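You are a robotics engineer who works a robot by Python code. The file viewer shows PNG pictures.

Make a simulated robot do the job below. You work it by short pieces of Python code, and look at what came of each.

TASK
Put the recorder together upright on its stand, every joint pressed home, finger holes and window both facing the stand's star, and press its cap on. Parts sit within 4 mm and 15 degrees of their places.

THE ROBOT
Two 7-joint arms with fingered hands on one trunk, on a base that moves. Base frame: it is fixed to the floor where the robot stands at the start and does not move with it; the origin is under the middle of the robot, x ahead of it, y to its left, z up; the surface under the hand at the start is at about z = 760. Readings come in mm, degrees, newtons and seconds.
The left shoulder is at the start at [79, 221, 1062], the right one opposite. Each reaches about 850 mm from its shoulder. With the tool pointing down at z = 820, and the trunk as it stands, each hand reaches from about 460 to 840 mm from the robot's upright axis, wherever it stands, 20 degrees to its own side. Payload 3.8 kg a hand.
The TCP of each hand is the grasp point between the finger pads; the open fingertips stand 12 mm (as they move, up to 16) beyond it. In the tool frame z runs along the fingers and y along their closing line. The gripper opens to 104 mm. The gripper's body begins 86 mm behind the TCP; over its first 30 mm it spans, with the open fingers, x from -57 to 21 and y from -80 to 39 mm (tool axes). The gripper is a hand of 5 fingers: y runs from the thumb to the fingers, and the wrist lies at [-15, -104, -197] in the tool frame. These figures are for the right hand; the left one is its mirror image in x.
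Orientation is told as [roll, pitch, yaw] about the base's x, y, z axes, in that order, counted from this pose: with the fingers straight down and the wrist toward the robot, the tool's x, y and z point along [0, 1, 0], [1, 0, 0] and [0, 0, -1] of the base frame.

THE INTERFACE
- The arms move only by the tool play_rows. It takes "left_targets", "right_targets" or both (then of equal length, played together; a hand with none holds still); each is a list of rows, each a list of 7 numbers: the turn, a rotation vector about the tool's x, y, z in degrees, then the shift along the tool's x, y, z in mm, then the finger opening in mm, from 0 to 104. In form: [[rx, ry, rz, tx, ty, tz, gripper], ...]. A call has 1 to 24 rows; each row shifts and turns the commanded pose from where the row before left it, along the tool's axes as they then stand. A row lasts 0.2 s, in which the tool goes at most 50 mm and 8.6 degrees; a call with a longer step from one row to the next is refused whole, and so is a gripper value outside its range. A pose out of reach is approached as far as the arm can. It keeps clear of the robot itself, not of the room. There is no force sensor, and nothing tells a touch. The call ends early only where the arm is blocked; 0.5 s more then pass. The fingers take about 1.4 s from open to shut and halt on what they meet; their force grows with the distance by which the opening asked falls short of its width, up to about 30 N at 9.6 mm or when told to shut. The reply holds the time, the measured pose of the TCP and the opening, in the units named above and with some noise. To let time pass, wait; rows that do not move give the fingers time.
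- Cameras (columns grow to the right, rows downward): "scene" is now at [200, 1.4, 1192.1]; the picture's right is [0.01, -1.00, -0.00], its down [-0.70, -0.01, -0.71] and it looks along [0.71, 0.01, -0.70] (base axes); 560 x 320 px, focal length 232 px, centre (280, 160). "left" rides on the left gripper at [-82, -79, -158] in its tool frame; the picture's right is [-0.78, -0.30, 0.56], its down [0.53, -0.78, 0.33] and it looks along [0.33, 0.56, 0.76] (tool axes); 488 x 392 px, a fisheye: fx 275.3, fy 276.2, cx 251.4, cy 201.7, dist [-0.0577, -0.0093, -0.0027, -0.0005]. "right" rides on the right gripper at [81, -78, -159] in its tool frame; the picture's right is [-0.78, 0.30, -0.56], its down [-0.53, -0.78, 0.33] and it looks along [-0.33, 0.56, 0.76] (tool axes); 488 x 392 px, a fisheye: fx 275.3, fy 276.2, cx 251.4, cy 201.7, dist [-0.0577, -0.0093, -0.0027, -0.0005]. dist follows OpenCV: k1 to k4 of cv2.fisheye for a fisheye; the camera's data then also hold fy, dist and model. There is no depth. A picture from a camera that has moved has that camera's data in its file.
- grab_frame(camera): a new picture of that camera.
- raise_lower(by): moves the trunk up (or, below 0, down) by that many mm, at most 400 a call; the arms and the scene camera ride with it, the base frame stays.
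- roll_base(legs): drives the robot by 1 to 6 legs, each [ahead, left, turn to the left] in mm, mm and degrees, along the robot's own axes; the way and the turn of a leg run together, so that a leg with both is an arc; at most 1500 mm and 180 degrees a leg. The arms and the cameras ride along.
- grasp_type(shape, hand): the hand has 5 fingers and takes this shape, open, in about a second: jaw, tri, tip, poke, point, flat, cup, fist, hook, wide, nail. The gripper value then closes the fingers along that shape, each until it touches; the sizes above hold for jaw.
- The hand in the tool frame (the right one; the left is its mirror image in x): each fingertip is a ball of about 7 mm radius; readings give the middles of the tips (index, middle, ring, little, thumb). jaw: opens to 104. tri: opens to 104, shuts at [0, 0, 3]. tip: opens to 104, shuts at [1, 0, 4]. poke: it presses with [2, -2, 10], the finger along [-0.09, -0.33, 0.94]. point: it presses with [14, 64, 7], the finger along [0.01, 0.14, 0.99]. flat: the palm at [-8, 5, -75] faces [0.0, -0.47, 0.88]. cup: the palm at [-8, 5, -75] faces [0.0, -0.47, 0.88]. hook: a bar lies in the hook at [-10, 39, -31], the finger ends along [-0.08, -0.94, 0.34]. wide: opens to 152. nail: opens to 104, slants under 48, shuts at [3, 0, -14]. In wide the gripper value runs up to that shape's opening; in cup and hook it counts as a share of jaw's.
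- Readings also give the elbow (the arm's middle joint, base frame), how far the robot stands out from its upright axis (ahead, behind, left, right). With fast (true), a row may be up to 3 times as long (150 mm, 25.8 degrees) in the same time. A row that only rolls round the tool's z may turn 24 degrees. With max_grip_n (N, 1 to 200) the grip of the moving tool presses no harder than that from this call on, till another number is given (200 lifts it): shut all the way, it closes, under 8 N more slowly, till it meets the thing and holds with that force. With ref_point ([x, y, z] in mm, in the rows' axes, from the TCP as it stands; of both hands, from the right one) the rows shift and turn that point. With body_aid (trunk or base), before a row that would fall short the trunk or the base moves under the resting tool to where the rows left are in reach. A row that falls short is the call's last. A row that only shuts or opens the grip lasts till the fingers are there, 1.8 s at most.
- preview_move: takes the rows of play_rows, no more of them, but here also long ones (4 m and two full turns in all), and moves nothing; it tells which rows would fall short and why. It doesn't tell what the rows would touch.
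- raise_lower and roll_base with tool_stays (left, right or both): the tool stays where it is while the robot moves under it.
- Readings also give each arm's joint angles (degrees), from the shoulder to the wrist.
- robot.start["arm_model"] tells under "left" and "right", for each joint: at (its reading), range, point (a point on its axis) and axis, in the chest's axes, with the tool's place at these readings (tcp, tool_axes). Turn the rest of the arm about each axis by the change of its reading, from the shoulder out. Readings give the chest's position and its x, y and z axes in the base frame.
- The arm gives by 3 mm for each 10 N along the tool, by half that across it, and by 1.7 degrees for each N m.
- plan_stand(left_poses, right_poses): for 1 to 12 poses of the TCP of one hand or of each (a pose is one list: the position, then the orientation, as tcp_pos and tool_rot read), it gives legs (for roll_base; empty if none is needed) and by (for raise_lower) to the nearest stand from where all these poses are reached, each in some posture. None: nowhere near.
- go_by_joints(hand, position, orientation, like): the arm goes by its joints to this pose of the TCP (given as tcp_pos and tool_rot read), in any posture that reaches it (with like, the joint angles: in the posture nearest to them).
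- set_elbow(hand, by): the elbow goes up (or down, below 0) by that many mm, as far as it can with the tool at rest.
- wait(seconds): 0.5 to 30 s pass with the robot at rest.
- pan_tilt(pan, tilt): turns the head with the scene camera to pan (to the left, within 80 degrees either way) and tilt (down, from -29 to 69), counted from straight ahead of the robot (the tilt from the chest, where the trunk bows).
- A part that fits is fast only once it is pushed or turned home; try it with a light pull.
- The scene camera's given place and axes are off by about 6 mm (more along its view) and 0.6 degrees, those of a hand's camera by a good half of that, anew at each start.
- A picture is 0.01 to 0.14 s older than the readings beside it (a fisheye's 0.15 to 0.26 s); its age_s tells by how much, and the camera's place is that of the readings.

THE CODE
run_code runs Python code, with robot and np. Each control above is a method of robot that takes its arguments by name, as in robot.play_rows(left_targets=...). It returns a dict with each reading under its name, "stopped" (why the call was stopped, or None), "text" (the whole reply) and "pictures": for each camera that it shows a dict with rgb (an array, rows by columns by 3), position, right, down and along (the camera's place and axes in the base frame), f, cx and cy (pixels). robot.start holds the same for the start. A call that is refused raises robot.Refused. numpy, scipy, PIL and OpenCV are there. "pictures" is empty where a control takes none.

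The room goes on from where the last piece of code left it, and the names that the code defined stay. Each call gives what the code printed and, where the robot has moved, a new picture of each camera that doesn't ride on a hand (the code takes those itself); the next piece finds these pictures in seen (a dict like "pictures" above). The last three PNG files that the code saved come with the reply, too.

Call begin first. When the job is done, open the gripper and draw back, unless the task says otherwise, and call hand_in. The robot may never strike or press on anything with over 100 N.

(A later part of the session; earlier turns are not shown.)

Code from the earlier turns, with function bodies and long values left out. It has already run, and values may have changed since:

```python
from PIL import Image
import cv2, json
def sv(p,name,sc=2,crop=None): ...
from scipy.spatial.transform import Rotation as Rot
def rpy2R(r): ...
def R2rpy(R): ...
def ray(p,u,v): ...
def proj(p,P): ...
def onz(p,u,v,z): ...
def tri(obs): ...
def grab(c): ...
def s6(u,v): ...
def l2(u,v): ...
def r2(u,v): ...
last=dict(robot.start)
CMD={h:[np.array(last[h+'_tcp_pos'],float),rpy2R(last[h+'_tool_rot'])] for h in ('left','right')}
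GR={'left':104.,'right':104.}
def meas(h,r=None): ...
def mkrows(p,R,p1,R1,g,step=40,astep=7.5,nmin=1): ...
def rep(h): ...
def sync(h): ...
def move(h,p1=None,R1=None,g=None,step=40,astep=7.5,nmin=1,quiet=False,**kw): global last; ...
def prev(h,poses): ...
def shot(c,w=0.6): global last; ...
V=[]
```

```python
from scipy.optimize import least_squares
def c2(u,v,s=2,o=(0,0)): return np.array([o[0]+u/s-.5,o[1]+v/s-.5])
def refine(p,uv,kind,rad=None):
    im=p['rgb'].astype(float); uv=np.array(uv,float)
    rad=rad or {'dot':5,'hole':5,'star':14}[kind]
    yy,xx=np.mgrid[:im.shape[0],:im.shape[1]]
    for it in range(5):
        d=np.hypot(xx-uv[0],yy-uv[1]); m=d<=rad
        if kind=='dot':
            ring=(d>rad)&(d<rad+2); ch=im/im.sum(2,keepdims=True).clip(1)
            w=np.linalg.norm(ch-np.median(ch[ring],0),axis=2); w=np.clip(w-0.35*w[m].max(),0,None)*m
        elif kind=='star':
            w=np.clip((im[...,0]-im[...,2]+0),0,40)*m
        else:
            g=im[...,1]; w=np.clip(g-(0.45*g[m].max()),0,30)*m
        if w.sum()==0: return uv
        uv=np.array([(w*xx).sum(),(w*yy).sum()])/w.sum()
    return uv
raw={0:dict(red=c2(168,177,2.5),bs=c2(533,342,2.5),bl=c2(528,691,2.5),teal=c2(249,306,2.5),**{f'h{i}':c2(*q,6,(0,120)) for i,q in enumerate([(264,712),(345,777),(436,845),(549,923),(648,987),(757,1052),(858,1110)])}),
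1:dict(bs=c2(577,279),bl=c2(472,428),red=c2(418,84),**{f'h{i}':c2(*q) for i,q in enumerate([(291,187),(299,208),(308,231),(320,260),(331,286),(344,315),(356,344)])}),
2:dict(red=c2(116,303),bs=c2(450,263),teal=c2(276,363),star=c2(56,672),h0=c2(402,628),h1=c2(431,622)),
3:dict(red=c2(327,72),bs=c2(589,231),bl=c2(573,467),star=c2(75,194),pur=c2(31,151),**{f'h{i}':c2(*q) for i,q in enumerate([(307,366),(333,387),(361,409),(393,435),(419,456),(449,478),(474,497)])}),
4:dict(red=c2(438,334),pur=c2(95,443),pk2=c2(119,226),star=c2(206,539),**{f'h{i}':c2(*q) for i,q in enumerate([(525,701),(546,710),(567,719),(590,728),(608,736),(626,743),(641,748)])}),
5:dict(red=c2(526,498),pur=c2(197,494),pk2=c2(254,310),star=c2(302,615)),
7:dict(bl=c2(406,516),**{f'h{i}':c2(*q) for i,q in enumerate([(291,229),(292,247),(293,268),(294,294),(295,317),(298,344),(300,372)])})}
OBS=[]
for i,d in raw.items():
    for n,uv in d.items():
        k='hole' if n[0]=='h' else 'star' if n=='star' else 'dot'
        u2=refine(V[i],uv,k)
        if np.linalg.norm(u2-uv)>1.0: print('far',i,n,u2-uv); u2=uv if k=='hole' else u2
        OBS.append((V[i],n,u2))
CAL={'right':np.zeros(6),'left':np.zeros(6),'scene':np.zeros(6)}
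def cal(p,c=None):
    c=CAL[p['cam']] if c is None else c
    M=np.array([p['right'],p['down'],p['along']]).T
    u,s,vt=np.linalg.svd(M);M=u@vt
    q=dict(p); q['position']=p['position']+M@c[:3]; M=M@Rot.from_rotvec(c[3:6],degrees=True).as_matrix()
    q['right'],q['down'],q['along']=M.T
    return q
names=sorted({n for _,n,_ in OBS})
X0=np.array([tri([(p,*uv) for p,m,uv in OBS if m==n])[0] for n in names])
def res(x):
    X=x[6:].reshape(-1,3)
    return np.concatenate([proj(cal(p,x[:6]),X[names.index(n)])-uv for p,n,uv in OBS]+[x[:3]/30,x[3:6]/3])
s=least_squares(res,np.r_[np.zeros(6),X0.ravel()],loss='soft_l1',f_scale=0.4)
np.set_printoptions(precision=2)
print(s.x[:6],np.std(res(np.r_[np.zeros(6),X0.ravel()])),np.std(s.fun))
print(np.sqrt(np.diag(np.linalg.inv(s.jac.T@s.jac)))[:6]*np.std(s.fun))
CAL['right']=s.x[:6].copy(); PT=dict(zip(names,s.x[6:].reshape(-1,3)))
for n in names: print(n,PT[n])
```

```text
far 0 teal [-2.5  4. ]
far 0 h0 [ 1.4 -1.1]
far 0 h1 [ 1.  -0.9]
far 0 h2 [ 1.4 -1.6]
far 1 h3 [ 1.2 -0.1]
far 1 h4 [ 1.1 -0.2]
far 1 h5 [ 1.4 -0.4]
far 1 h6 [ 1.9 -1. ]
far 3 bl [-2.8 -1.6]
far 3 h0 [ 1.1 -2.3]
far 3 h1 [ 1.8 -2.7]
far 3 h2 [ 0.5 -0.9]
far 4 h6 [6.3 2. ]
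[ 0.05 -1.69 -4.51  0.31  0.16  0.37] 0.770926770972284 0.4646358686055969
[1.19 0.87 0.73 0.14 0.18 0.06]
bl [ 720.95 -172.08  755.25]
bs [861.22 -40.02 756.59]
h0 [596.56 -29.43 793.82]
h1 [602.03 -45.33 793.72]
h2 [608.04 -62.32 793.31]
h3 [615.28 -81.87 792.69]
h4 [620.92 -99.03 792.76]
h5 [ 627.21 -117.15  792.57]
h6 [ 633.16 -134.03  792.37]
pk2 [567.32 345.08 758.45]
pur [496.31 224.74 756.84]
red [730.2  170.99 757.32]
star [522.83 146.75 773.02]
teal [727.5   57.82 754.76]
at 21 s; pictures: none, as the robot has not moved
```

```python
OBS=[]
for i,d in raw.items():
    for n,uv in d.items():
        k='hole' if n[0]=='h' else 'star' if n=='star' else 'dot'
        u2=refine(V[i],uv,k,4 if k=='hole' else None)
        if np.linalg.norm(u2-uv)>0.6 or (k=='hole' and i==0): u2=uv
        OBS.append((V[i],n,u2))
s=least_squares(res,np.r_[np.zeros(6),X0.ravel()],loss='soft_l1',f_scale=0.4)
print(s.x[:6],np.std(s.fun)); print(np.sqrt(np.diag(np.linalg.inv(s.jac.T@s.jac)))[:6]*np.std(s.fun))
CAL['right']=s.x[:6].copy(); PT=dict(zip(names,s.x[6:].reshape(-1,3)))
for n in names: print(n,PT[n])
from PIL import ImageDraw
def ortho(p,O,ex,ey,xr,yr,sc=5,grid=10):
    # image: right=ex, up=ey, plane through O
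    q=cal(p); xs=np.arange(xr[0],xr[1],1/sc)+.5/sc; ys=np.arange(yr[1],yr[0],-1/sc)-.5/sc
    X,Y=np.meshgrid(xs,ys); P=np.array(O,float)+X[...,None]*np.array(ex)+Y[...,None]*np.array(ey)
    uv=proj(q,P).astype(np.float32)
    im=Image.fromarray(cv2.remap(p['rgb'],uv[...,0],uv[...,1],cv2.INTER_CUBIC))
    if grid:
        d=ImageDraw.Draw(im,'RGBA')
        for x in range(int(np.ceil(xr[0]/grid)*grid),int(xr[1]),grid):
            u=(x-xr[0])*sc; d.line([(u,0),(u,im.height)],fill=(0,255,255,160 if x==0 else 60)); d.text((u+2,2),str(x),fill=(255,255,0,255))
        for y in range(int(np.ceil(yr[0]/grid)*grid),int(yr[1]),grid):
            v=(yr[1]-y)*sc; d.line([(0,v),(im.width,v)],fill=(0,255,255,160 if y==0 else 60)); d.text((2,v+1),str(y),fill=(255,255,0,255))
    return im
a=np.radians(19.3); eF=np.array([np.cos(a),np.sin(a),0]); eL=np.array([-np.sin(a),np.cos(a),0]); eZ=np.array([0,0,1.])
O=np.r_[PT['h3'][:2],782]
ortho(V[0],O,-eL,eF,(-110,110),(-40,140),6).save('a.png')
ortho(V[3],O,-eL,eF,(-110,110),(-40,140),6).save('b.png')
```

```text
[ 0.08 -1.73 -4.43  0.28  0.12  0.36] 0.22319815312956434
[0.56 0.42 0.34 0.07 0.09 0.03]
bl [ 720.49 -172.48  756.05]
bs [861.11 -39.93 755.93]
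h0 [596.47 -29.46 793.78]
h1 [601.93 -45.29 793.44]
h2 [607.92 -62.31 793.07]
h3 [614.77 -82.07 792.61]
h4 [620.52 -98.9  792.36]
h5 [ 627.12 -117.12  792.32]
h6 [ 632.91 -134.06  792.27]
pk2 [567.21 345.22 758.13]
pur [496.14 224.72 756.84]
red [730.12 171.09 756.99]
star [522.66 147.13 772.8 ]
teal [730.32  59.43 758.29]
at 21 s; pictures: a.png, b.png
```

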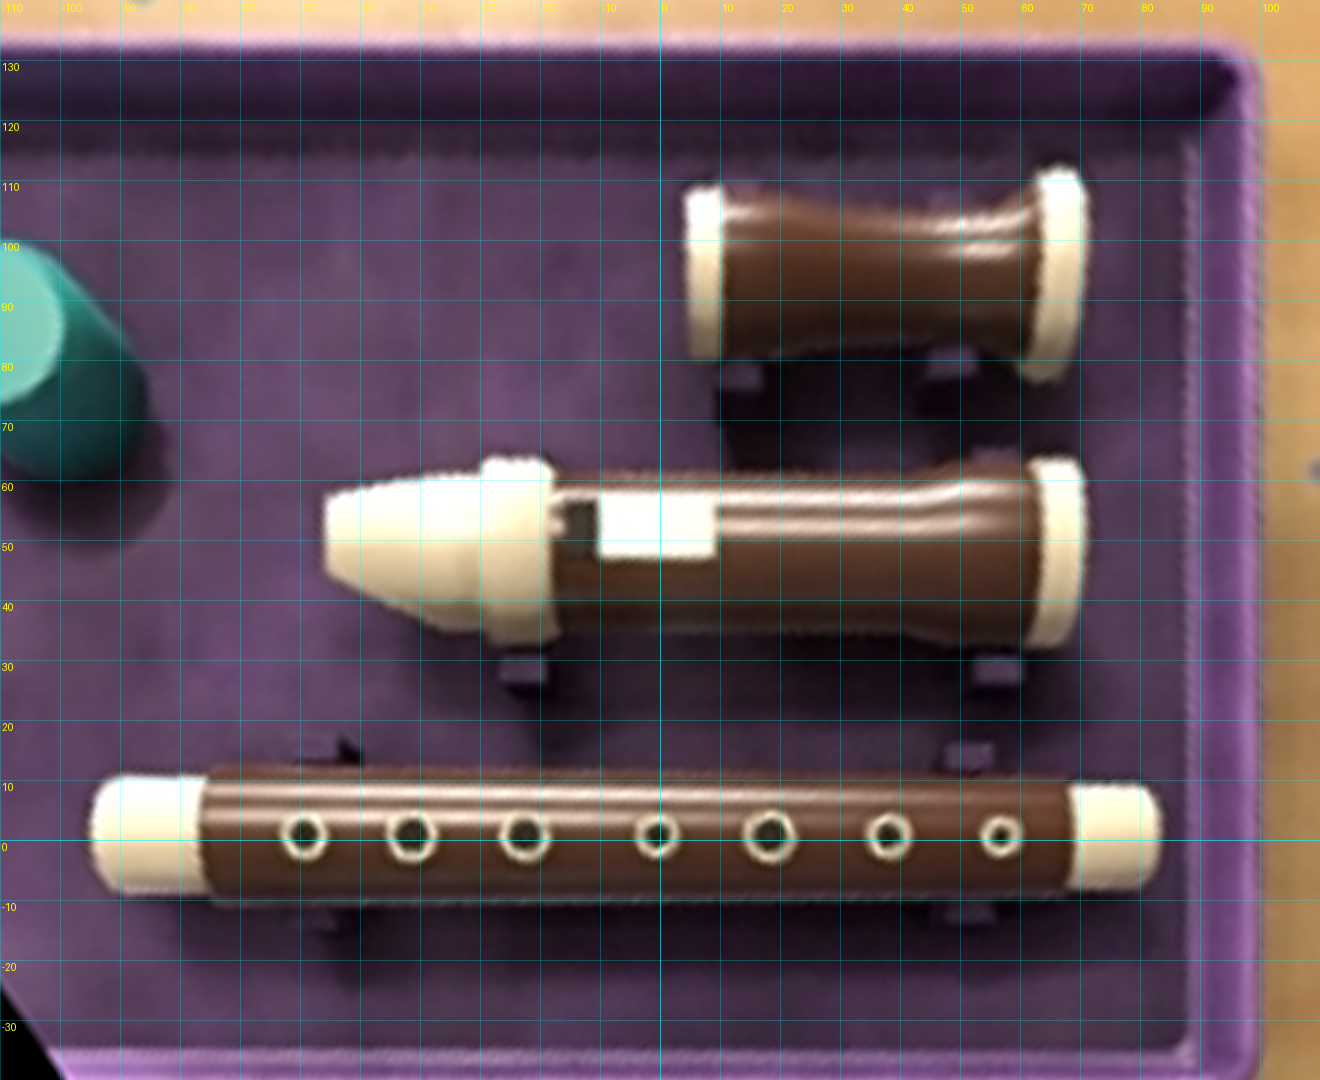

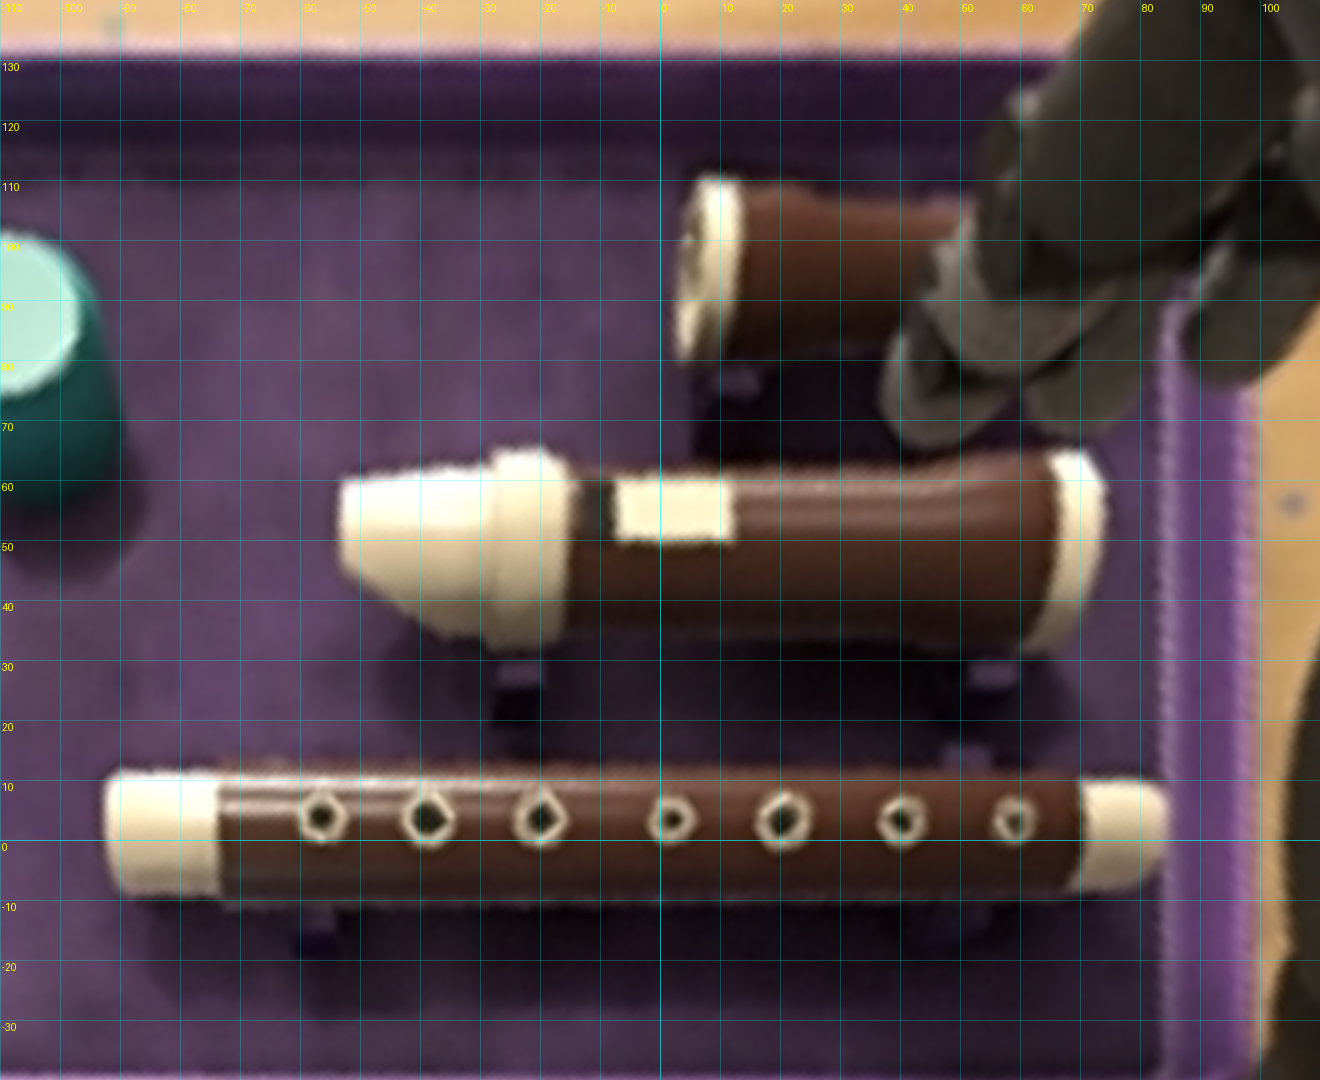

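```python
def move(h,p1=None,R1=None,g=None,step=40,astep=7.5,nmin=1,quiet=False,**kw):
    global last
    p,R=CMD[h]
    p1=p if p1 is None else np.array(p1,float); R1=R if R1 is None else R1
    if g is not None: GR[h]=g
    rows=mkrows(p,R,p1,R1,GR[h],step,astep,nmin)
    for i in range(0,len(rows),24):
        last=robot.play_rows(**{h+'_targets':rows[i:i+24]},**kw)
        if last['stopped'] or 'short' in last['text'] or 'reach' in last['text']:
            print('STOPPED',last['text']); sync(h); return False
    CMD[h]=[p1,R1]
    if not quiet: rep(h)
    if np.linalg.norm(meas(h)[0]-p1)>10: print('BIG ERR',last['text']); return False
    return True
np.set_printoptions(precision=1)
move('right',[560,-150,960],rpy2R([0,0,40]))
ims=[]
for shp in ['jaw','tri']:
    last=robot.grasp_type(shape=shp,hand='right')
    for g in [60,42,22]:
        move('right',g=g,quiet=True); last=robot.wait(seconds=0.5)
        print(shp,g,last['right_grip_width'],last['right_fingertips'])
    p=shot('right'); sv(p,shp+'.png',2)
    ims.append(Image.fromarray(grab('scene')['rgb']).crop((260,0,460,140)).resize((800,560),Image.LANCZOS))
def hcat(ims,name):
    W=sum(i.width for i in ims);H=max(i.height for i in ims);o=Image.new('RGB',(W,H));x=0
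    for i in ims:o.paste(i,(x,0));x+=i.width
    o.save(name)
hcat(ims,'a.png')
```

```text
right pos [ 560.2 -149.   957. ] rpy [-0.3  0.2 39.8] err [ 0.2  1.  -3. ] aerr [-0.4 -0.  -0.2] w 103.6 q [ 85.4  51.  -51.8 106.   78.3 -79.3   9.1] stop None
jaw 60 60.1 [[5.6, 37.2, 3.3], [-11.5, 36.7, 4.0], [-26.3, 37.6, -0.9], [-41.8, 37.9, -11.1], [0.2, -37.6, 2.1]]
jaw 42 41.5 [[6.4, 28.1, 3.9], [-10.7, 28.0, 3.6], [-26.5, 29.7, -0.4], [-41.8, 31.5, -11.5], [0.0, -29.2, 3.1]]
jaw 22 21.3 [[5.1, 17.6, 4.3], [-10.9, 18.2, 4.3], [-27.2, 18.7, -0.5], [-42.2, 21.3, -11.9], [-0.1, -18.6, 2.3]]
tri 60 59.8 [[8.1, 36.9, 4.3], [-8.4, 37.4, 3.8], [-24.7, -7.0, -55.3], [-36.1, -8.7, -61.9], [0.4, -38.4, 2.7]]
tri 42 41.9 [[9.3, 28.5, 3.2], [-9.5, 27.7, 4.6], [-25.4, -7.1, -54.8], [-36.3, -8.0, -61.2], [0.2, -29.3, 2.9]]
tri 22 22.3 [[9.0, 18.1, 3.7], [-9.1, 18.8, 4.2], [-24.7, -6.8, -56.3], [-36.1, -8.4, -61.9], [-0.2, -19.4, 3.7]]
at 38 s; pictures: scene, jaw.png, tri.png, a.png
```

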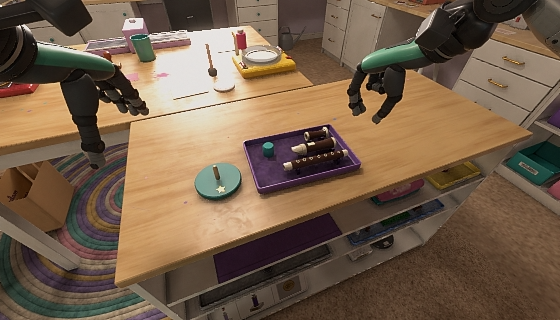

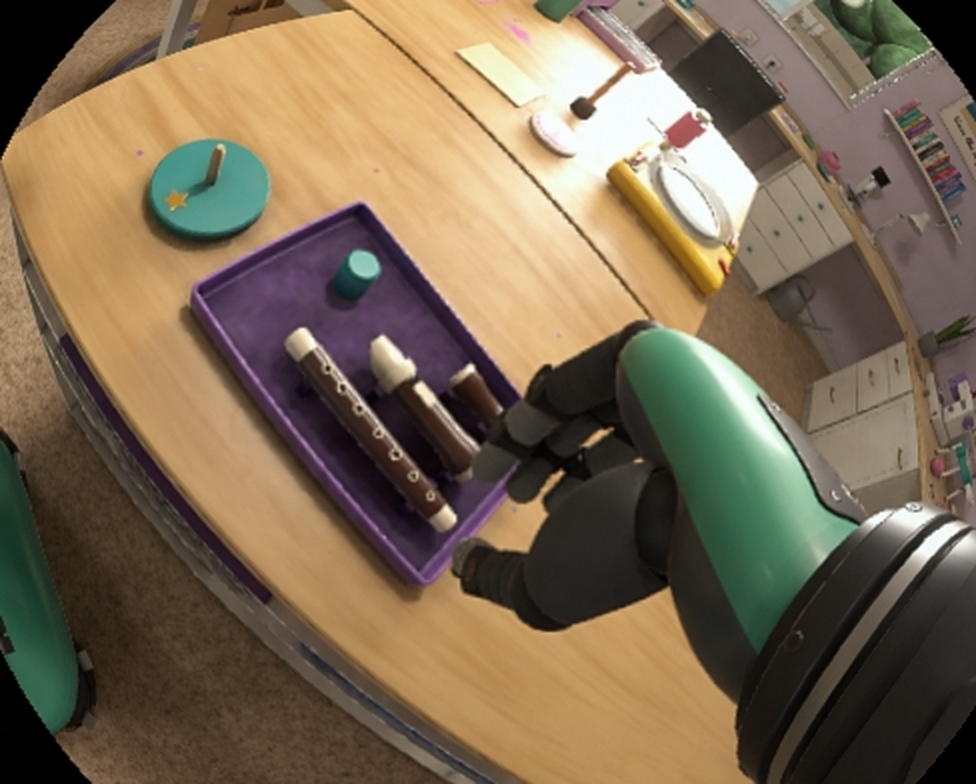

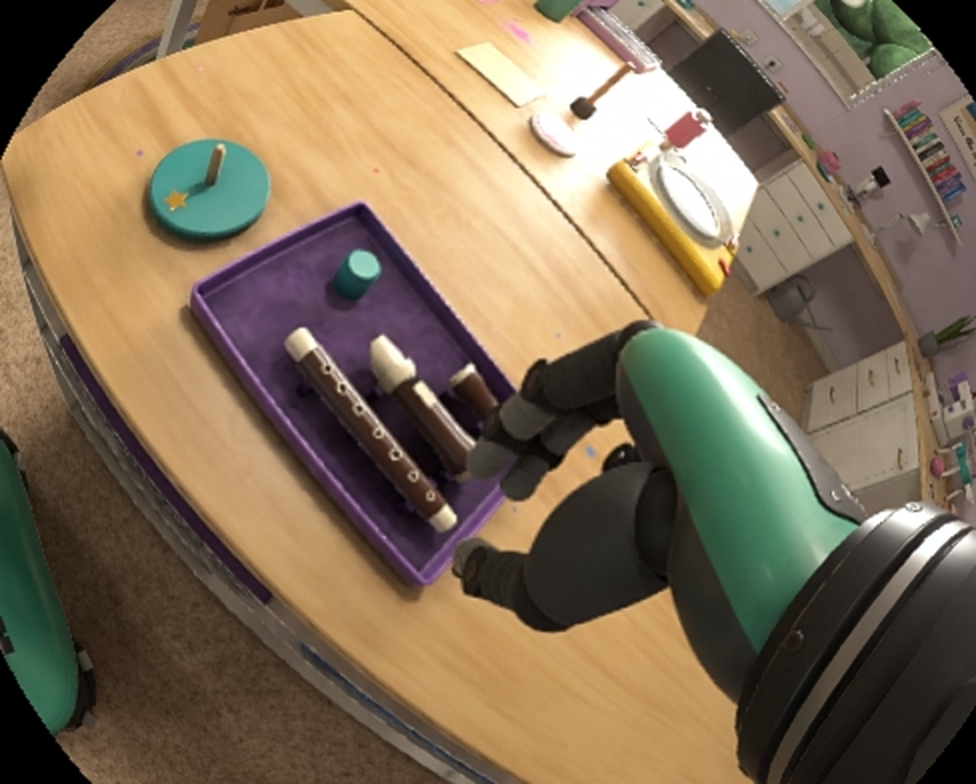

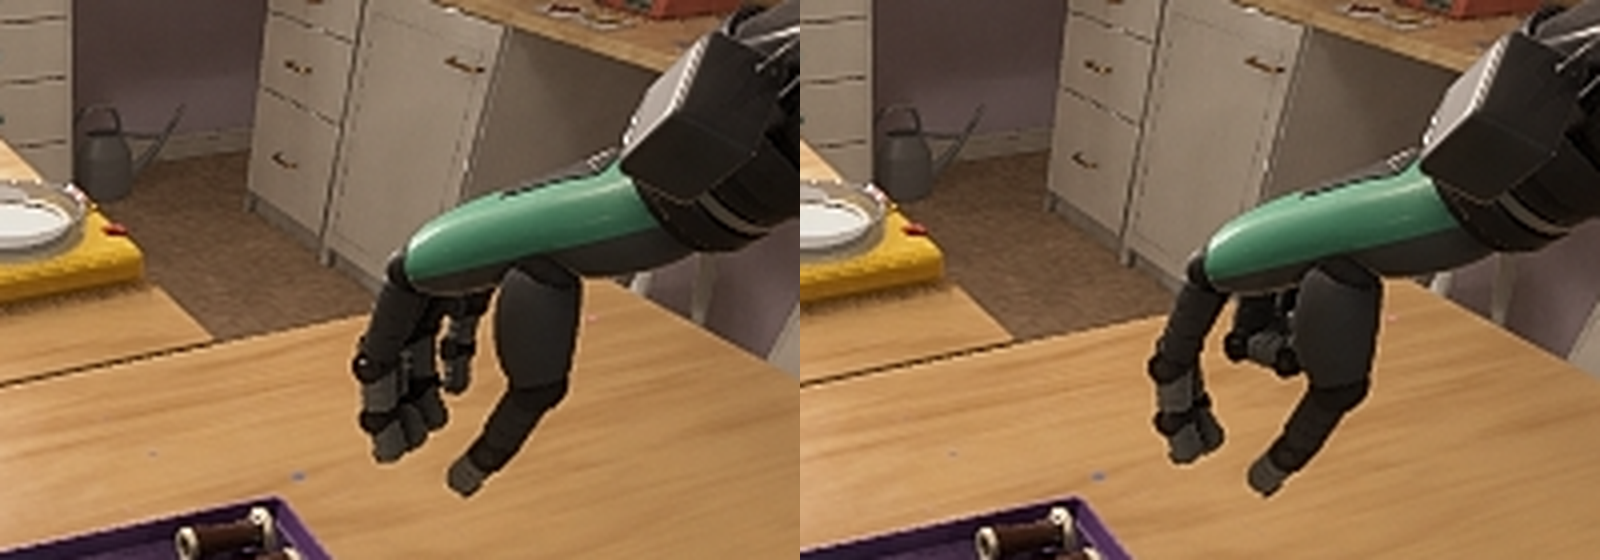

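```python
from scipy.ndimage import map_coordinates
def basis(a):
    e1=np.cross(a,[0,0,1.]) if abs(a[2])<0.9 else np.cross(a,[1.,0,0]); e1/=np.linalg.norm(e1); return e1,np.cross(a,e1)
def inside(M,P,a,X):
    d=X-P; s=d@a; r=np.linalg.norm(d-s[...,None]*a,axis=-1)
    pr=np.array(M['prof'],float)
    return r<np.interp(s,pr[:,0],pr[:,1],left=-9,right=-9)-0.25
def samples(M,P,a,C):
    # returns points X and tangents T (fixed count)
    pr=np.array(M['prof'],float); e1,e2=basis(a); Xs=[];Ts=[]
    for (i0,n) in M['sil']:
        (s0,r0),(s1,r1)=pr[i0],pr[i0+1]; k=(r1-r0)/(s1-s0)
        t=(np.arange(n)+1)/(n+1); s=s0+t*(s1-s0); r=r0+t*(r1-r0)
        D=P+s[:,None]*a-C; A=D@e1;B=D@e2; c=(k*(D@a)-r)/np.hypot(A,B)
        for sg in(1,-1):
            ph=np.arctan2(B,A)+sg*np.arccos(np.clip(c,-1,1)); e=np.cos(ph)[:,None]*e1+np.sin(ph)[:,None]*e2
            Xs.append(P+s[:,None]*a+r[:,None]*e);Ts.append(a+k*e)
    for (s,r,kind) in M['circ']:
        D=P+s*a-C; ph0=np.arctan2(-D@e2,-D@e1)
        ph=ph0+{'front':np.linspace(-1.2,1.2,14),'back':np.pi+np.linspace(-1.3,1.3,14),'all':np.linspace(0,2*np.pi,28,endpoint=False),
                'end+':(np.pi if D@a<0 else 0)+np.linspace(-1.25,1.25,14),'end-':(np.pi if D@a>0 else 0)+np.linspace(-1.25,1.25,14)}[kind]
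        e=np.cos(ph)[:,None]*e1+np.sin(ph)[:,None]*e2
        Xs.append(P+s*a+r*e);Ts.append(np.cross(a,e))
    return np.vstack(Xs),np.vstack(Ts)
def visible(M,P,a,C,X):
    d=C-X; d/=np.linalg.norm(d,axis=1,keepdims=True)
    t=np.r_[np.arange(1,12,1.),np.arange(12,90,3.)]
    return ~inside(M,P,a,X[:,None]+t[None,:,None]*d[:,None]).any(1)
def edges(p,uv,nn,rng):
    im=np.sqrt(p['rgb'].astype(float)/255)*255 if False else p['rgb'].astype(float)
    t=np.arange(-rng-1,rng+1.01,0.25); Q=uv[:,None]+t[None,:,None]*nn[:,None]
    v=np.stack([map_coordinates(im[...,c],[Q[...,1],Q[...,0]],order=1,mode='nearest') for c in range(3)],-1)
    v=np.stack([v.mean(-1),1.5*(v[...,0]-v[...,2]),1.5*(v[...,1]-(v[...,0]+v[...,2])/2)],-1)
    g=np.linalg.norm(v[:,8:]-v[:,:-8],axis=2); tt=t[4:-4]
    gw=g*np.exp(-0.5*(tt/(rng*1.0))**2); j=gw.argmax(1); out=np.zeros(len(uv))
    for i in range(len(uv)):
        m=(np.abs(tt-tt[j[i]])<=1.0); w=np.clip(g[i]-0.75*g[i,j[i]],0,None)*m; out[i]=(w*tt).sum()/max(w.sum(),1e-9)
    return out,g[np.arange(len(uv)),j],(j>0)&(j<len(tt)-1)
def fit(mk,th0,P0,a0,views,free=(),rngs=(3,2.5,2,1.5,1.5),fixa=False,mask=None,gmin=18,prior=None,verbose=True,show=None,sc=6):
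    # mk(th)->model ; views: list of pictures (calibrated here)
    Q=[cal(p) for p in views]; th=dict(th0); P0=np.array(P0,float); a0=np.array(a0,float)/np.linalg.norm(a0); e1,e2=basis(a0)
    def unpack(x):
        t=dict(th0); t.update({k:th0[k]+x[5+i] for i,k in enumerate(free)})
        a=a0+np.radians(x[3])*e1+np.radians(x[4])*e2; return mk(t),P0+x[:3],a/np.linalg.norm(a),t
    x=np.zeros(5+len(free)); pw=np.r_[[1/30.]*3,[100 if fixa else 1/10.]*2,[1/3.]*len(free)]
    if prior is not None: pw[:5]=1/np.array(prior,float)
    for rng in rngs:
        M,P,a,_=unpack(x); D=[]
        for vi,q in enumerate(Q):
            X,T=samples(M,P,a,q['position']); uv=proj(q,X); tv=proj(q,X+0.1*T)-uv; nn=np.c_[-tv[:,1],tv[:,0]]; nn/=np.linalg.norm(nn,axis=1,keepdims=True)+1e-12
            off,g,ok=edges(q,uv,nn,rng); H,W=q['rgb'].shape[:2]
            ok&=visible(M,P,a,q['position'],X)&(g>gmin)&(uv[:,0]>3)&(uv[:,1]>3)&(uv[:,0]<W-4)&(uv[:,1]<H-4)
            if mask: ok&=mask(vi,q,X,uv,(X-P)@a)
            D.append((uv+off[:,None]*nn,nn,ok))
        def f(x):
            M,P,a,_=unpack(x); r=[]
            for q,(tg,nn,ok) in zip(Q,D):
                X,T=samples(M,P,a,q['position']); r.append(((proj(q,X)-tg)*nn).sum(1)[ok])
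            return np.concatenate(r+[x*pw*0.5])
        s=least_squares(f,x,loss='cauchy',f_scale=0.4); x=s.x
    M,P,a,t=unpack(x)
    if verbose:
        sd=np.sqrt(np.diag(np.linalg.pinv(s.jac.T@s.jac)))*0.5
        print('P',np.round(P,1),'a',[round(float(v),4) for v in a],'n',[int(d[2].sum()) for d in D],'med',round(float(np.median(np.abs(s.fun))),2),'sd',[round(float(v),2) for v in sd[:5]],{k:round(float(t[k]),1) for k in free})
    if show:
        ims=[]
        for q,(tg,nn,ok) in zip(Q,D):
            X,T=samples(M,P,a,q['position']); uv=proj(q,X); vis=visible(M,P,a,q['position'],X)
            x0,y0=np.floor(uv.min(0)-10).astype(int);x1,y1=np.ceil(uv.max(0)+10).astype(int)
            k=min(sc*1.0,(1600/len(Q))/(x1-x0),900/(y1-y0))
            im=Image.fromarray(q['rgb']).crop((x0,y0,x1,y1)).resize((int((x1-x0)*k),int((y1-y0)*k)),Image.BICUBIC); d=ImageDraw.Draw(im)
            for (u,v),o,vv in zip(uv,ok,vis):
                if vv:
                    u=(u+.5-x0)*k;v=(v+.5-y0)*k; d.ellipse([u-1.2,v-1.2,u+1.2,v+1.2],fill=(0,255,0) if o else (255,0,0))
            ims.append(im)
        hcat(ims,show)
    return P,a,t
def mkfoot(t):
    return dict(prof=[(0,t['rb']),(t['sb'],t['rb']),(t['sb']+.01,t['rb']-1),(13,t['r1']),(22,t['r2']),(36,t['r3']),(48,t['r4']),(t['st'],t['rt']-.3),(t['st']+.01,t['rt']),(t['L'],t['rt'])],
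      sil=[(0,3),(2,2),(3,3),(4,5),(5,4),(6,3),(8,3)],circ=[(0,t['rb']-.3,'end-'),(t['sb'],t['rb']-.5,'front'),(t['st'],t['rt'],'front'),(t['L'],t['rt']-.3,'end+')])
TF=dict(rb=17,sb=6,r1=12,r2=10.3,r3=11.5,r4=13.5,st=57,rt=14,L=63)
def T(u,v,z): return np.r_[(O-eL*u+eF*v)[:2],z]
FP,Fa,TF=fit(mkfoot,TF,T(68,94,783),eL,[V[0],V[1],V[2],V[7]],free=list(TF),show='a.png',rngs=(3,3,2,2,1.5))
def mkbody(t):
    return dict(prof=[(0,t['rl']-1),(1.5,t['rl']),(t['s1'],t['rl']),(t['s1']+.01,t['r1']),(t['s2'],t['r2']),(t['s2']+.01,t['ru']),(t['L']-1.5,t['ru']),(t['L'],t['ru']-1)],
      sil=[(1,6),(3,30),(5,7)],circ=[(0,t['rl']-1,'end-'),(t['s1'],t['r1']-.7,'front'),(t['s2'],t['r2']-.7,'front'),(t['L'],t['ru']-1,'end+')])
TB=dict(rl=8.5,s1=14,r1=10,s2=155,r2=11.5,ru=9.7,L=173)
BP,Ba,TB=fit(mkbody,TB,T(81,0.7,781.5),eL,[V[0],V[1],V[3],V[7]],free=list(TB),show='b.png')
def mkhead(t):
    return dict(prof=[(0,t['rb']),(t['sb'],t['rb']),(14,t['rb']-.2),(28,t['r1']),(t['s2'],t['r1']),(t['s2']+.01,t['r2']),(t['s3'],t['r2']),(t['s3']+.01,t['r3']),(104,t['r3']),(t['L'],7)],
      sil=[(0,3),(1,3),(2,3),(3,16),(5,5),(7,2)],circ=[(0,t['rb']-.3,'end-'),(t['sb'],t['rb'],'front'),(t['s2'],t['r2']-1,'front')])
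TH=dict(rb=15.5,sb=6,r1=13,s2=86,r2=15.5,s3=97,r3=13,L=121)
HP,Ha,TH=fit(mkhead,TH,T(68,47.7,783),eL,[V[0],V[1],V[3],V[7]],free=[k for k in TH if k not in('L','s3')],show='c.png')
def uvz(P): return np.array([-(P-O)@eL,(P-O)@eF,P[2]])
print(uvz(FP),uvz(FP+63*Fa),uvz(BP),uvz(BP+173*Ba),uvz(HP),uvz(HP+121*Ha))
```

```text
P [ 725.4 -114.9  781.9] a [-0.3237, 0.9461, 0.0118] n [100, 91, 102, 89] med 0.27 sd [0.2, 0.2, 0.29, 0.31, 0.44] {'rb': 15.3, 'sb': 6.8, 'r1': 10.7, 'r2': 10.0, 'r3': 10.7, 'r4': 12.2, 'st': 57.1, 'rt': 12.7, 'L': 62.5}
P [ 641.9 -158.1  782.3] a [-0.3286, 0.9445, -0.0027] n [138, 132, 132, 124] med 0.21 sd [0.12, 0.13, 0.28, 0.06, 0.15] {'rl': 8.6, 's1': 13.6, 'r1': 10.0, 's2': 153.6, 'r2': 11.9, 'ru': 9.7, 'L': 171.7}
P [ 681.8 -129.9  782. ] a [-0.3255, 0.9455, -0.006] n [99, 85, 88, 89] med 0.24 sd [0.15, 0.13, 0.28, 0.18, 0.34] {'rb': 14.9, 'sb': 6.3, 'r1': 12.9, 's2': 83.9, 'r2': 14.6, 'r3': 12.5}
[ 67.5  93.6 781.9] [  4.5  94.  782.6] [ 80.7   0.4 782.3] [-92.3   0.8 781.9] [ 67.3  47.5 782. ] [-53.7  48.1 781.3]
at 38 s; pictures: a.png, b.png, c.png
```

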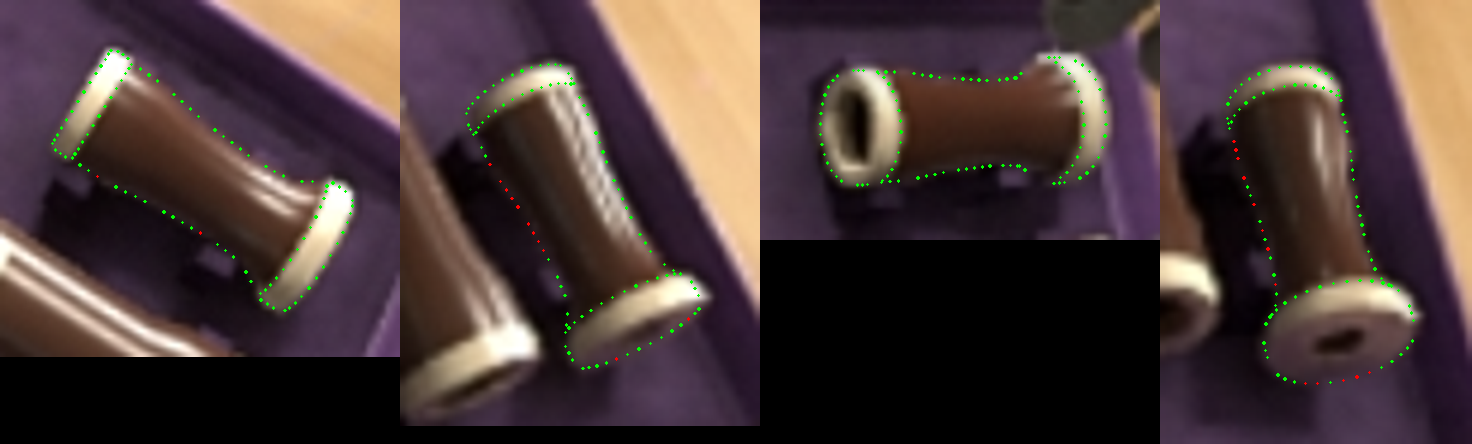

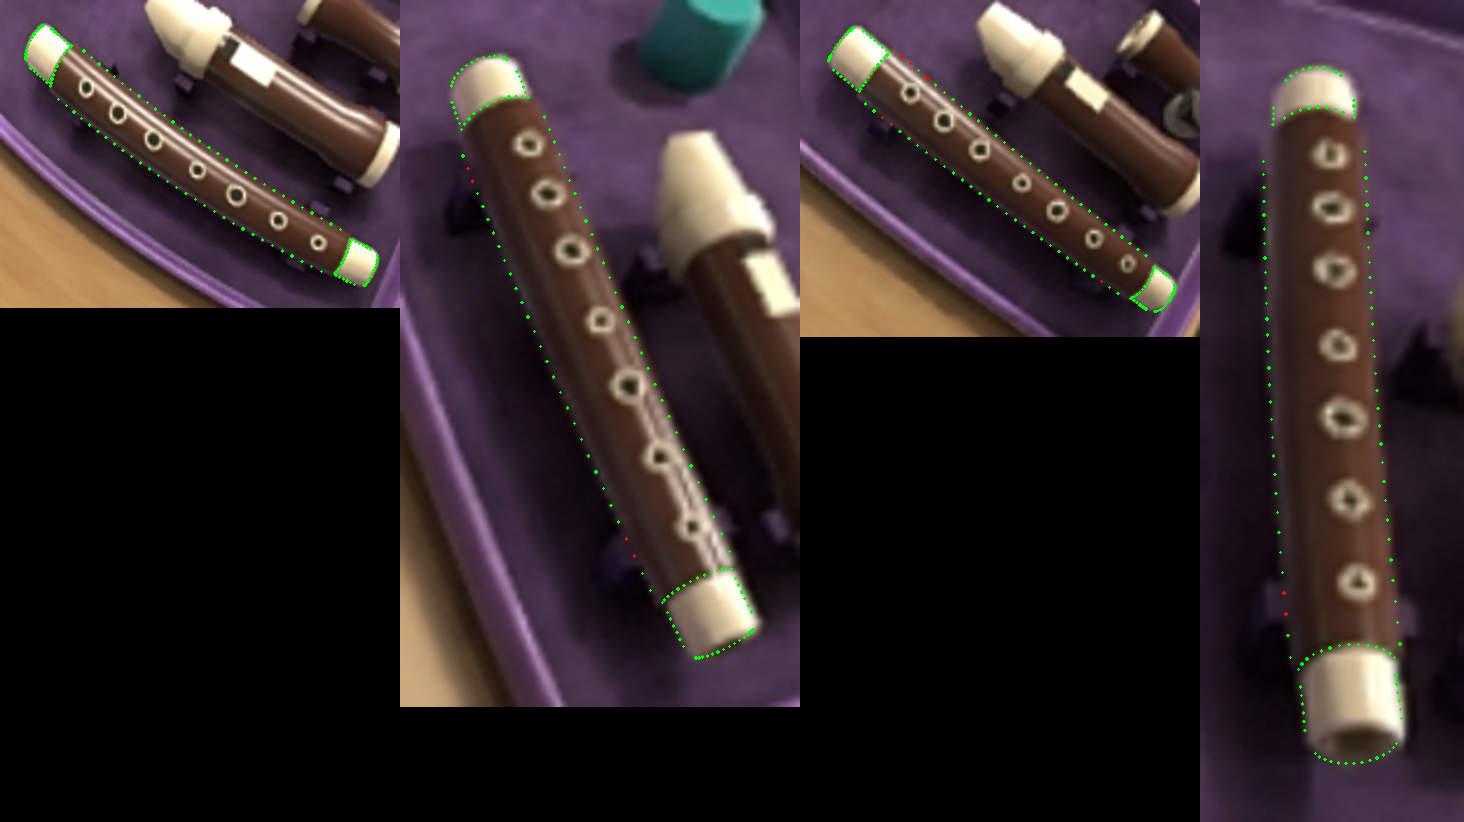

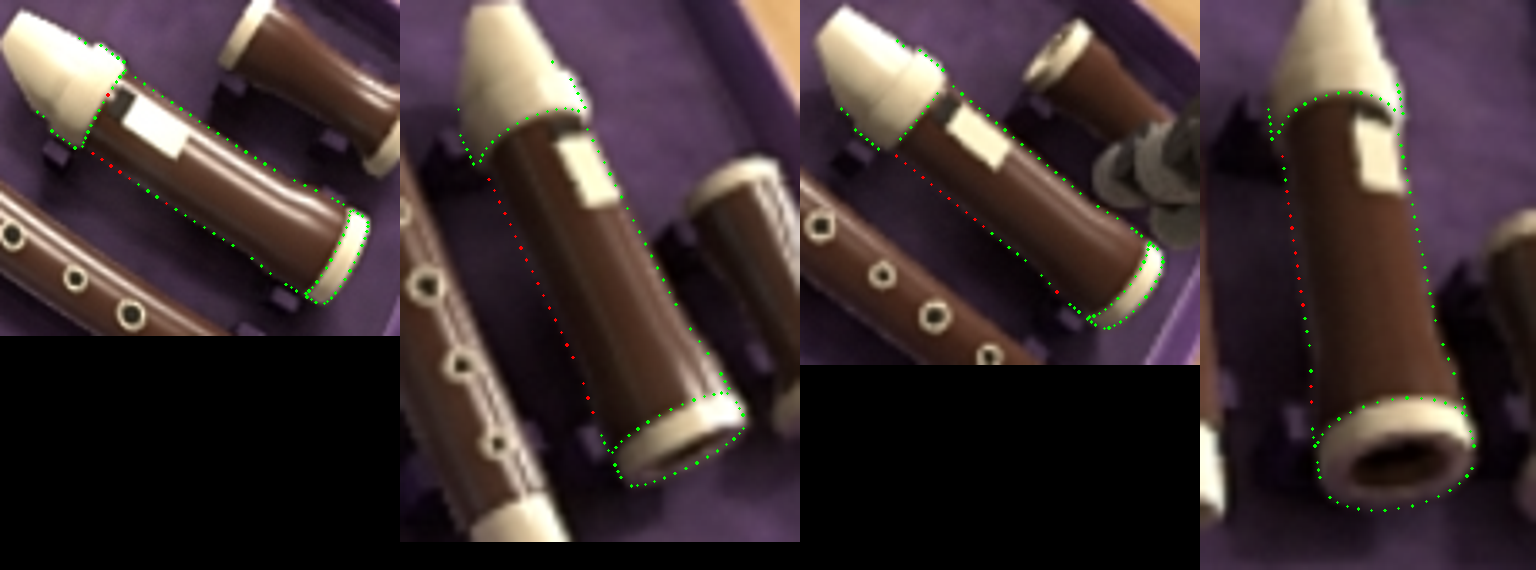

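```python
def mkstand(t):
    return dict(prof=[(-14,t['R']),(0,t['R']),(0.01,t['r']),(t['h']-4,t['r']),(t['h'],t['r']-2.5)],sil=[(2,14)],circ=[(0,t['R'],'back'),(0,t['r'],'front'),(t['h'],t['r']-2.5,'back')])
TS=dict(R=50,r=5,h=40)
print(tri([(cal(V[4]),*c2(248,458)),(cal(V[5]),*c2(378,549)),(cal(V[3]),*c2(111,114)),(cal(V[2]),*c2(19,599))]))
print(tri([(cal(V[4]),*c2(237,483)),(cal(V[5]),*c2(343,574)),(cal(V[3]),*c2(113,154))]))
SP,Sa,TS=fit(mkstand,TS,[554.5,158.5,772],eZ,[V[3],V[4],V[5],V[6]],free=list(TS),show='a.png',fixa=True,rngs=(4,3,2,2,1.5))
def mkcap(t):
    return dict(prof=[(0,t['r0']),(t['s1'],t['r1']),(t['h'],t['r2'])],sil=[(0,8),(1,3)],circ=[(0,t['r0'],'front'),(t['h'],t['r2'],'all')])
print(tri([(cal(V[0]),*c2(137,362,2.5)),(cal(V[2]),*c2(277,475)),(cal(V[3]),*c2(328,204)),(cal(V[5]),*c2(577,679))]))
TC=dict(r0=14.5,s1=24,r1=14.5,h=32,r2=12)
CP,Ca,TC=fit(mkcap,TC,[652,42,761],eZ,[V[0],V[2],V[3],V[5]],free=list(TC),show='b.png',fixa=True,rngs=(5,4,3,2,2,1.5))
print('star dir',np.degrees(np.arctan2(*(PT['star']-SP)[[1,0]])))
hcat([ortho(V[i],T(0,0,779),-eL,eF,(-30,75),(20,125),5) for i in (0,1,7)],'c.png')
```

```text
(array([556.1, 161.7, 811.8]), [2.0, 1.1, 0.4, 1.0])
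(array([554.5, 160.9, 773. ]), [0.9, 0.4, 0.7])
P [555.8 161.2 773.4] a [0.0, 0.0, 1.0] n [70, 70, 70, 63] med 0.24 sd [0.1, 0.14, 0.36, 0.01, 0.01] {'R': 53.1, 'r': 5.6, 'h': 40.7}
(array([656.7,  46.6, 789.5]), [0.6, 1.0, 0.5, 0.8])
P [656.2  46.4 761.5] a [0.0, 0.0, 1.0] n [63, 56, 64, 64] med 0.14 sd [0.11, 0.07, 0.41, 0.01, 0.01] {'r0': 15.0, 's1': 26.5, 'r1': 15.3, 'h': 30.7, 'r2': 12.9}
star dir -157.04832156255335
at 38 s; pictures: a.png, b.png, c.png
```

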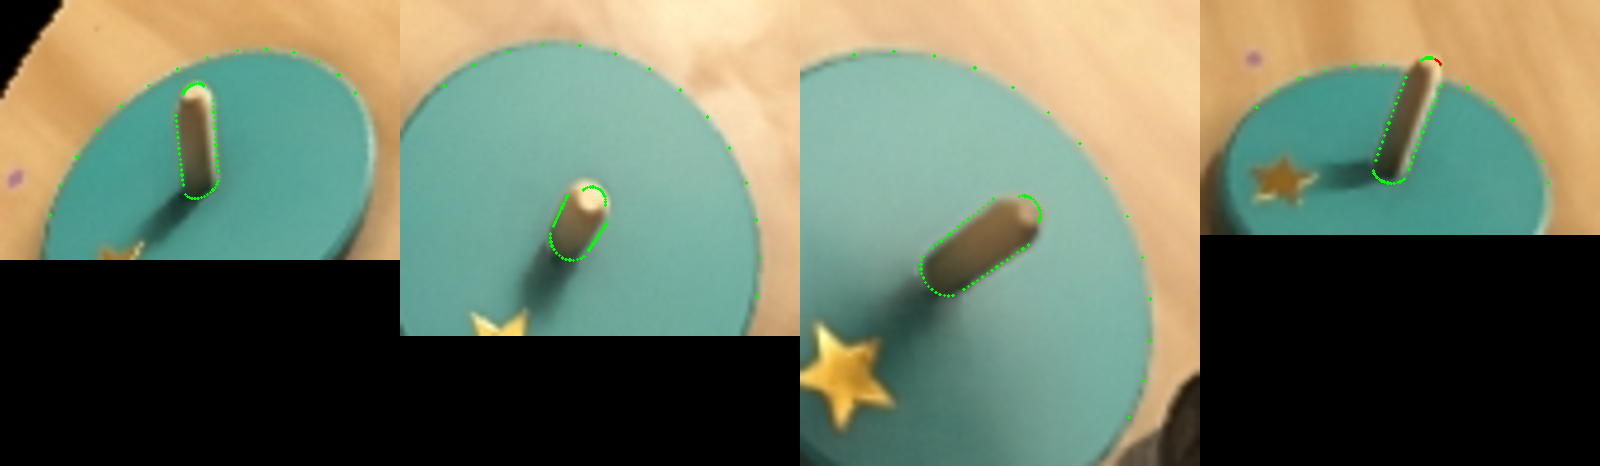

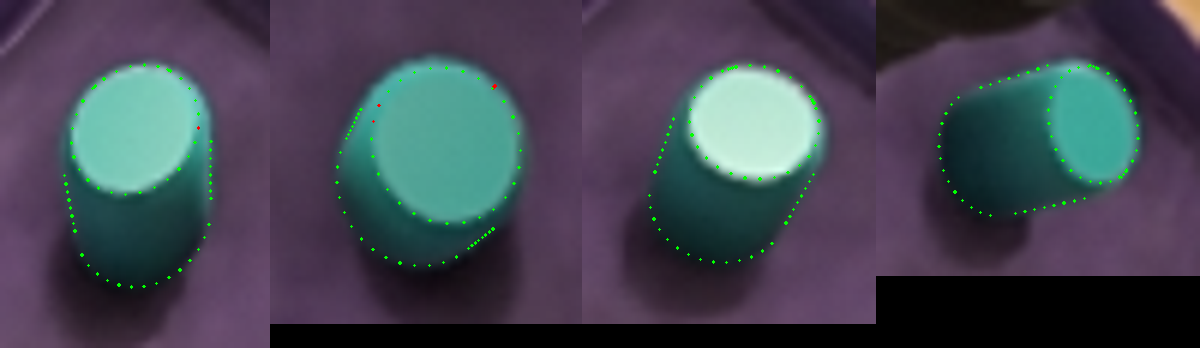

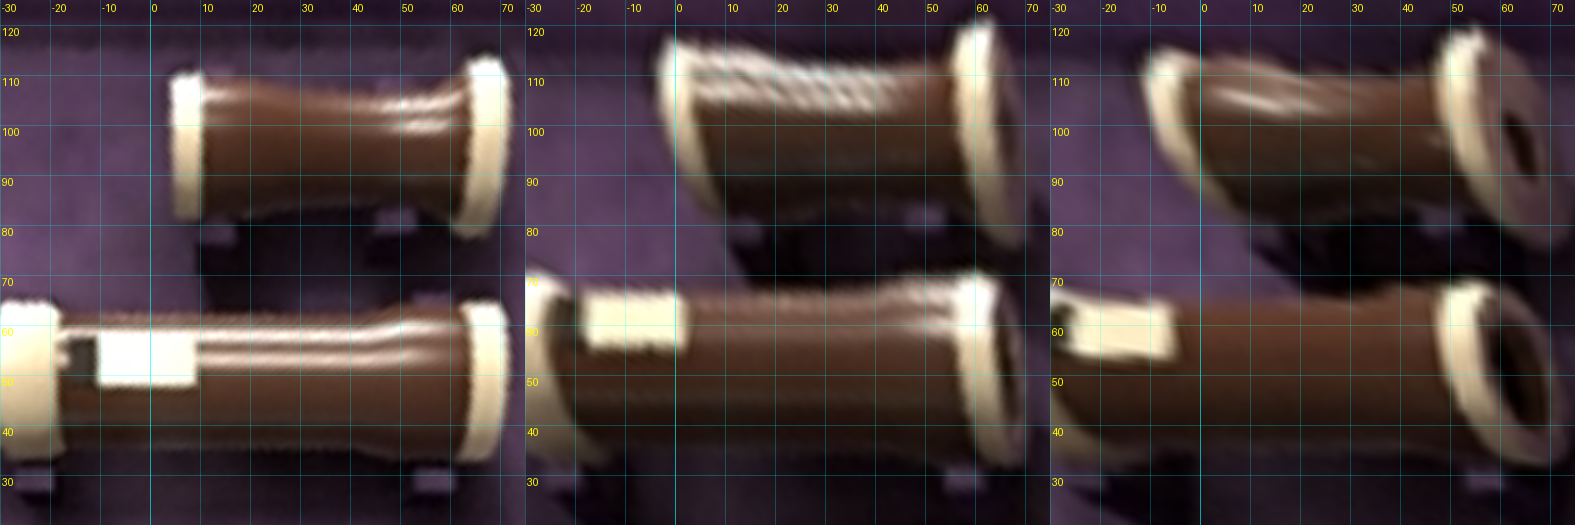

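```python
def Tm(u,v,z): return T(u,v,z)
obs=[]
for i,(u,v) in zip((0,1,7),[(-0.5,53.5),(-8.3,60.7),(-16,58.6)]):
    q=cal(V[i]); obs.append((q,*proj(q,T(u,v,779))))
W,e=tri(obs); print('window',uvz(W),e)
AM=robot.start['arm_model']
def fk(h,q):
    m=AM[h]; R=np.eye(3);t=np.zeros(3); pts=[]
    for i in range(7):
        pt=np.array(m['point'][i]);ax=np.array(m['axis'][i]);ax=ax/np.linalg.norm(ax)
        pts.append(R@pt+t)
        Ri=Rot.from_rotvec(ax*(q[i]-m['at'][i]),degrees=True).as_matrix()
        t=t+R@(pt-Ri@pt);R=R@Ri
    return R@np.array(m['tcp'])+t,R@np.array(m['tool_axes']).T,np.array(pts)
Cp=np.array(last['chest position']);CR=np.array(last['chest axes']).T
p_,R_,_=fk('right',last['right_joint angles']); print(Cp+CR@p_,last['right_tcp_pos'],R2rpy(CR@R_))
def ik(h,p,R,base=(0,0,0),dz=0,q0=None):
    Rb=Rot.from_euler('z',base[2],degrees=True).as_matrix(); c=Rb@Cp+[base[0],base[1],dz]; C=Rb@CR
    pl=C.T@(p-c);Rl=C.T@R; rg=np.array(AM[h]['range']); mid=rg.mean(1); hw=(rg[:,1]-rg[:,0])/2
    def f(q):
        a,b,_=fk(h,q); return np.r_[a-pl,3*Rot.from_matrix(b@Rl.T).as_rotvec(degrees=True),1.0*((q-mid)/hw)**3]
    q0=np.clip(last[h+'_joint angles'] if q0 is None else q0,rg[:,0]+1,rg[:,1]-1)
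    s=least_squares(f,q0,bounds=(rg[:,0],rg[:,1]),max_nfev=60); pts=fk(h,s.x)[2]@C.T+c
    return s.x,np.linalg.norm(s.fun[:6]),pts[3],pts[5]
def toolR(a,f,th,ph=0):
    a=np.array(a,float);a/=np.linalg.norm(a);f=np.array(f,float);f=f-a*(f@a);f/=np.linalg.norm(f)
    f=Rot.from_rotvec(a*ph,degrees=True).apply(f); t=np.radians(th)
    z=-f*np.cos(t)-a*np.sin(t);x=a*np.cos(t)-f*np.sin(t); return np.array([x,np.cross(z,x),z]).T
def hd(d): return np.array([np.cos(np.radians(d)),np.sin(np.radians(d)),0])
fS=hd(203)
poses={'pickF':(T(32,94,782),toolR(eL,eZ,25,6)),'placeF':(SP+[0,0,35],toolR(eZ,fS,25)),'pickB':(T(20,0,782),toolR(eL,eZ,15)),'placeB':(SP+[0,0,110],toolR(eZ,fS,15)),'placeH':(SP+[0,0,245],toolR(eZ,fS,15)),
 'pickC':(CP+[0,0,20],toolR(eZ,hd(200),45)),'placeC':(SP+[0,0,345],toolR(eZ,hd(200),45))}
print(R2rpy(poses['pickF'][1]))
for b in [(0,0,0),(-40,120,20),(-30,200,10)]:
    print(b)
    for k,(p,R) in poses.items():
        q,e,el,wr=ik('right',p,R,b); print('  ',k,q,round(e,1),el,wr)
```

```text
window [  0.1  48.6 794.7] [0.4, 0.3, 0.5]
[ 561.5 -148.4  958.9] [560.3, -148.9, 957.3] [-0.3  0.1 39.8]
[-25.    6.   19.3]
(0, 0, 0)
   pickF [ 88.3  12.7 -78.4  59.5  38.4 -70.5  22.9] 0.0 [ 361.1 -257.1  991.3] [611.2 -43.4 977. ]
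   placeF [ 41.  -16.4 -63.8  78.  -51.8 -89.9 149.6] 0.0 [ 214.7 -113.3  827.2] [344.6 185.  878.2]
   pickB [ 81.4  35.4 -76.3  96.8  37.2 -72.4  39.3] 0.0 [ 316.8 -367.1  972.7] [ 510.7 -101.   976.4]
   placeB [ 42.7 -16.2 -63.8  84.6 -57.1 -90.2 149.9] 0.0 [ 221.7 -114.4  830.9] [336.  181.3 920. ]
   placeH [  60.6  -19.5  -61.7   90.9  -44.6 -103.1  138.5] 0.0 [282.4 -99.2 891.1] [ 336.   181.3 1055. ]
   pickC [ 55.   -6.5 -53.2  73.8 -25.6 -91.  133.2] 0.0 [ 281.  -164.4  858.8] [479.5  93.2 910.4]
   placeC [ 139.6  -16.3  -94.8   65.1   72.5 -105.   157.6] 0.0 [ 301.5 -110.9 1220.7] [ 379.1  208.  1247.3]
(-40, 120, 20)
   pickF [ 75.   58.9 -63.8  81.4  42.9 -66.9  17.6] 0.0 [ 339.5 -228.8  991.6] [611.2 -43.4 977. ]
   placeF [ 17.3   6.7 -30.6 114.2 -55.7 -81.1 135.3] 0.0 [156.1 -64.3 774.3] [344.6 185.  878.2]
   pickB [ 52.5  81.3 -49.2 108.3  47.9 -56.6  32.5] 0.0 [ 260.5 -309.7 1024.3] [ 510.7 -101.   976.4]
   placeB [ 17.2   3.2 -29.  120.3 -61.9 -77.  134.2] 0.0 [150.4 -47.9 773.7] [336.  181.3 920. ]
   placeH [ 36.    0.3 -29.2 126.9 -54.3 -92.9 115.2] 0.0 [231.1  -3.  803.1] [ 336.   181.3 1054.9]
   pickC [ 31.9  22.9 -20.1 104.1 -22.7 -88.7 121.3] 0.0 [ 249.3 -121.1  812.9] [479.5  93.2 910.4]
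   placeC [ 145.4   33.  -104.9  105.8   72.3 -110.3  163.8] 0.0 [ 344.4 -119.1 1230.8] [ 379.1  208.  1247.3]
(-30, 200, 10)
   pickF [ 77.8  50.6 -64.1  73.2  44.8 -62.7   6.8] 0.0 [ 310.2 -176.6  985.1] [611.2 -43.4 977. ]
   placeF [ 18.2  15.1 -34.9 118.2 -46.9 -78.5 135.4] 0.0 [141.3 -54.9 780.3] [344.6 185.  878.2]
   pickB [ 55.2  71.9 -47.  100.2  51.4 -56.   16.6] 0.0 [ 220.4 -255.5  993.6] [ 510.7 -101.   976.4]
   placeB [ 14.3   5.7 -28.9 124.4 -55.  -69.9 130.3] 0.0 [115.7 -13.7 772.2] [336.  181.3 920. ]
   placeH [ 40.7  13.3 -34.3 131.3 -38.2 -96.7 121.1] 0.0 [244.4 -28.2 818. ] [ 336.   181.3 1054.9]
   pickC [ 31.6  18.  -17.9 103.  -22.1 -80.7 112.2] 0.0 [210.5 -65.  805.2] [479.5  93.2 910.4]
   placeC [ 141.6   35.7  -98.9  110.    68.4 -107.5  158. ] 0.0 [ 312.7 -113.  1215.8] [ 379.1  208.  1247.3]
at 38 s; pictures: none, as the robot has not moved
```

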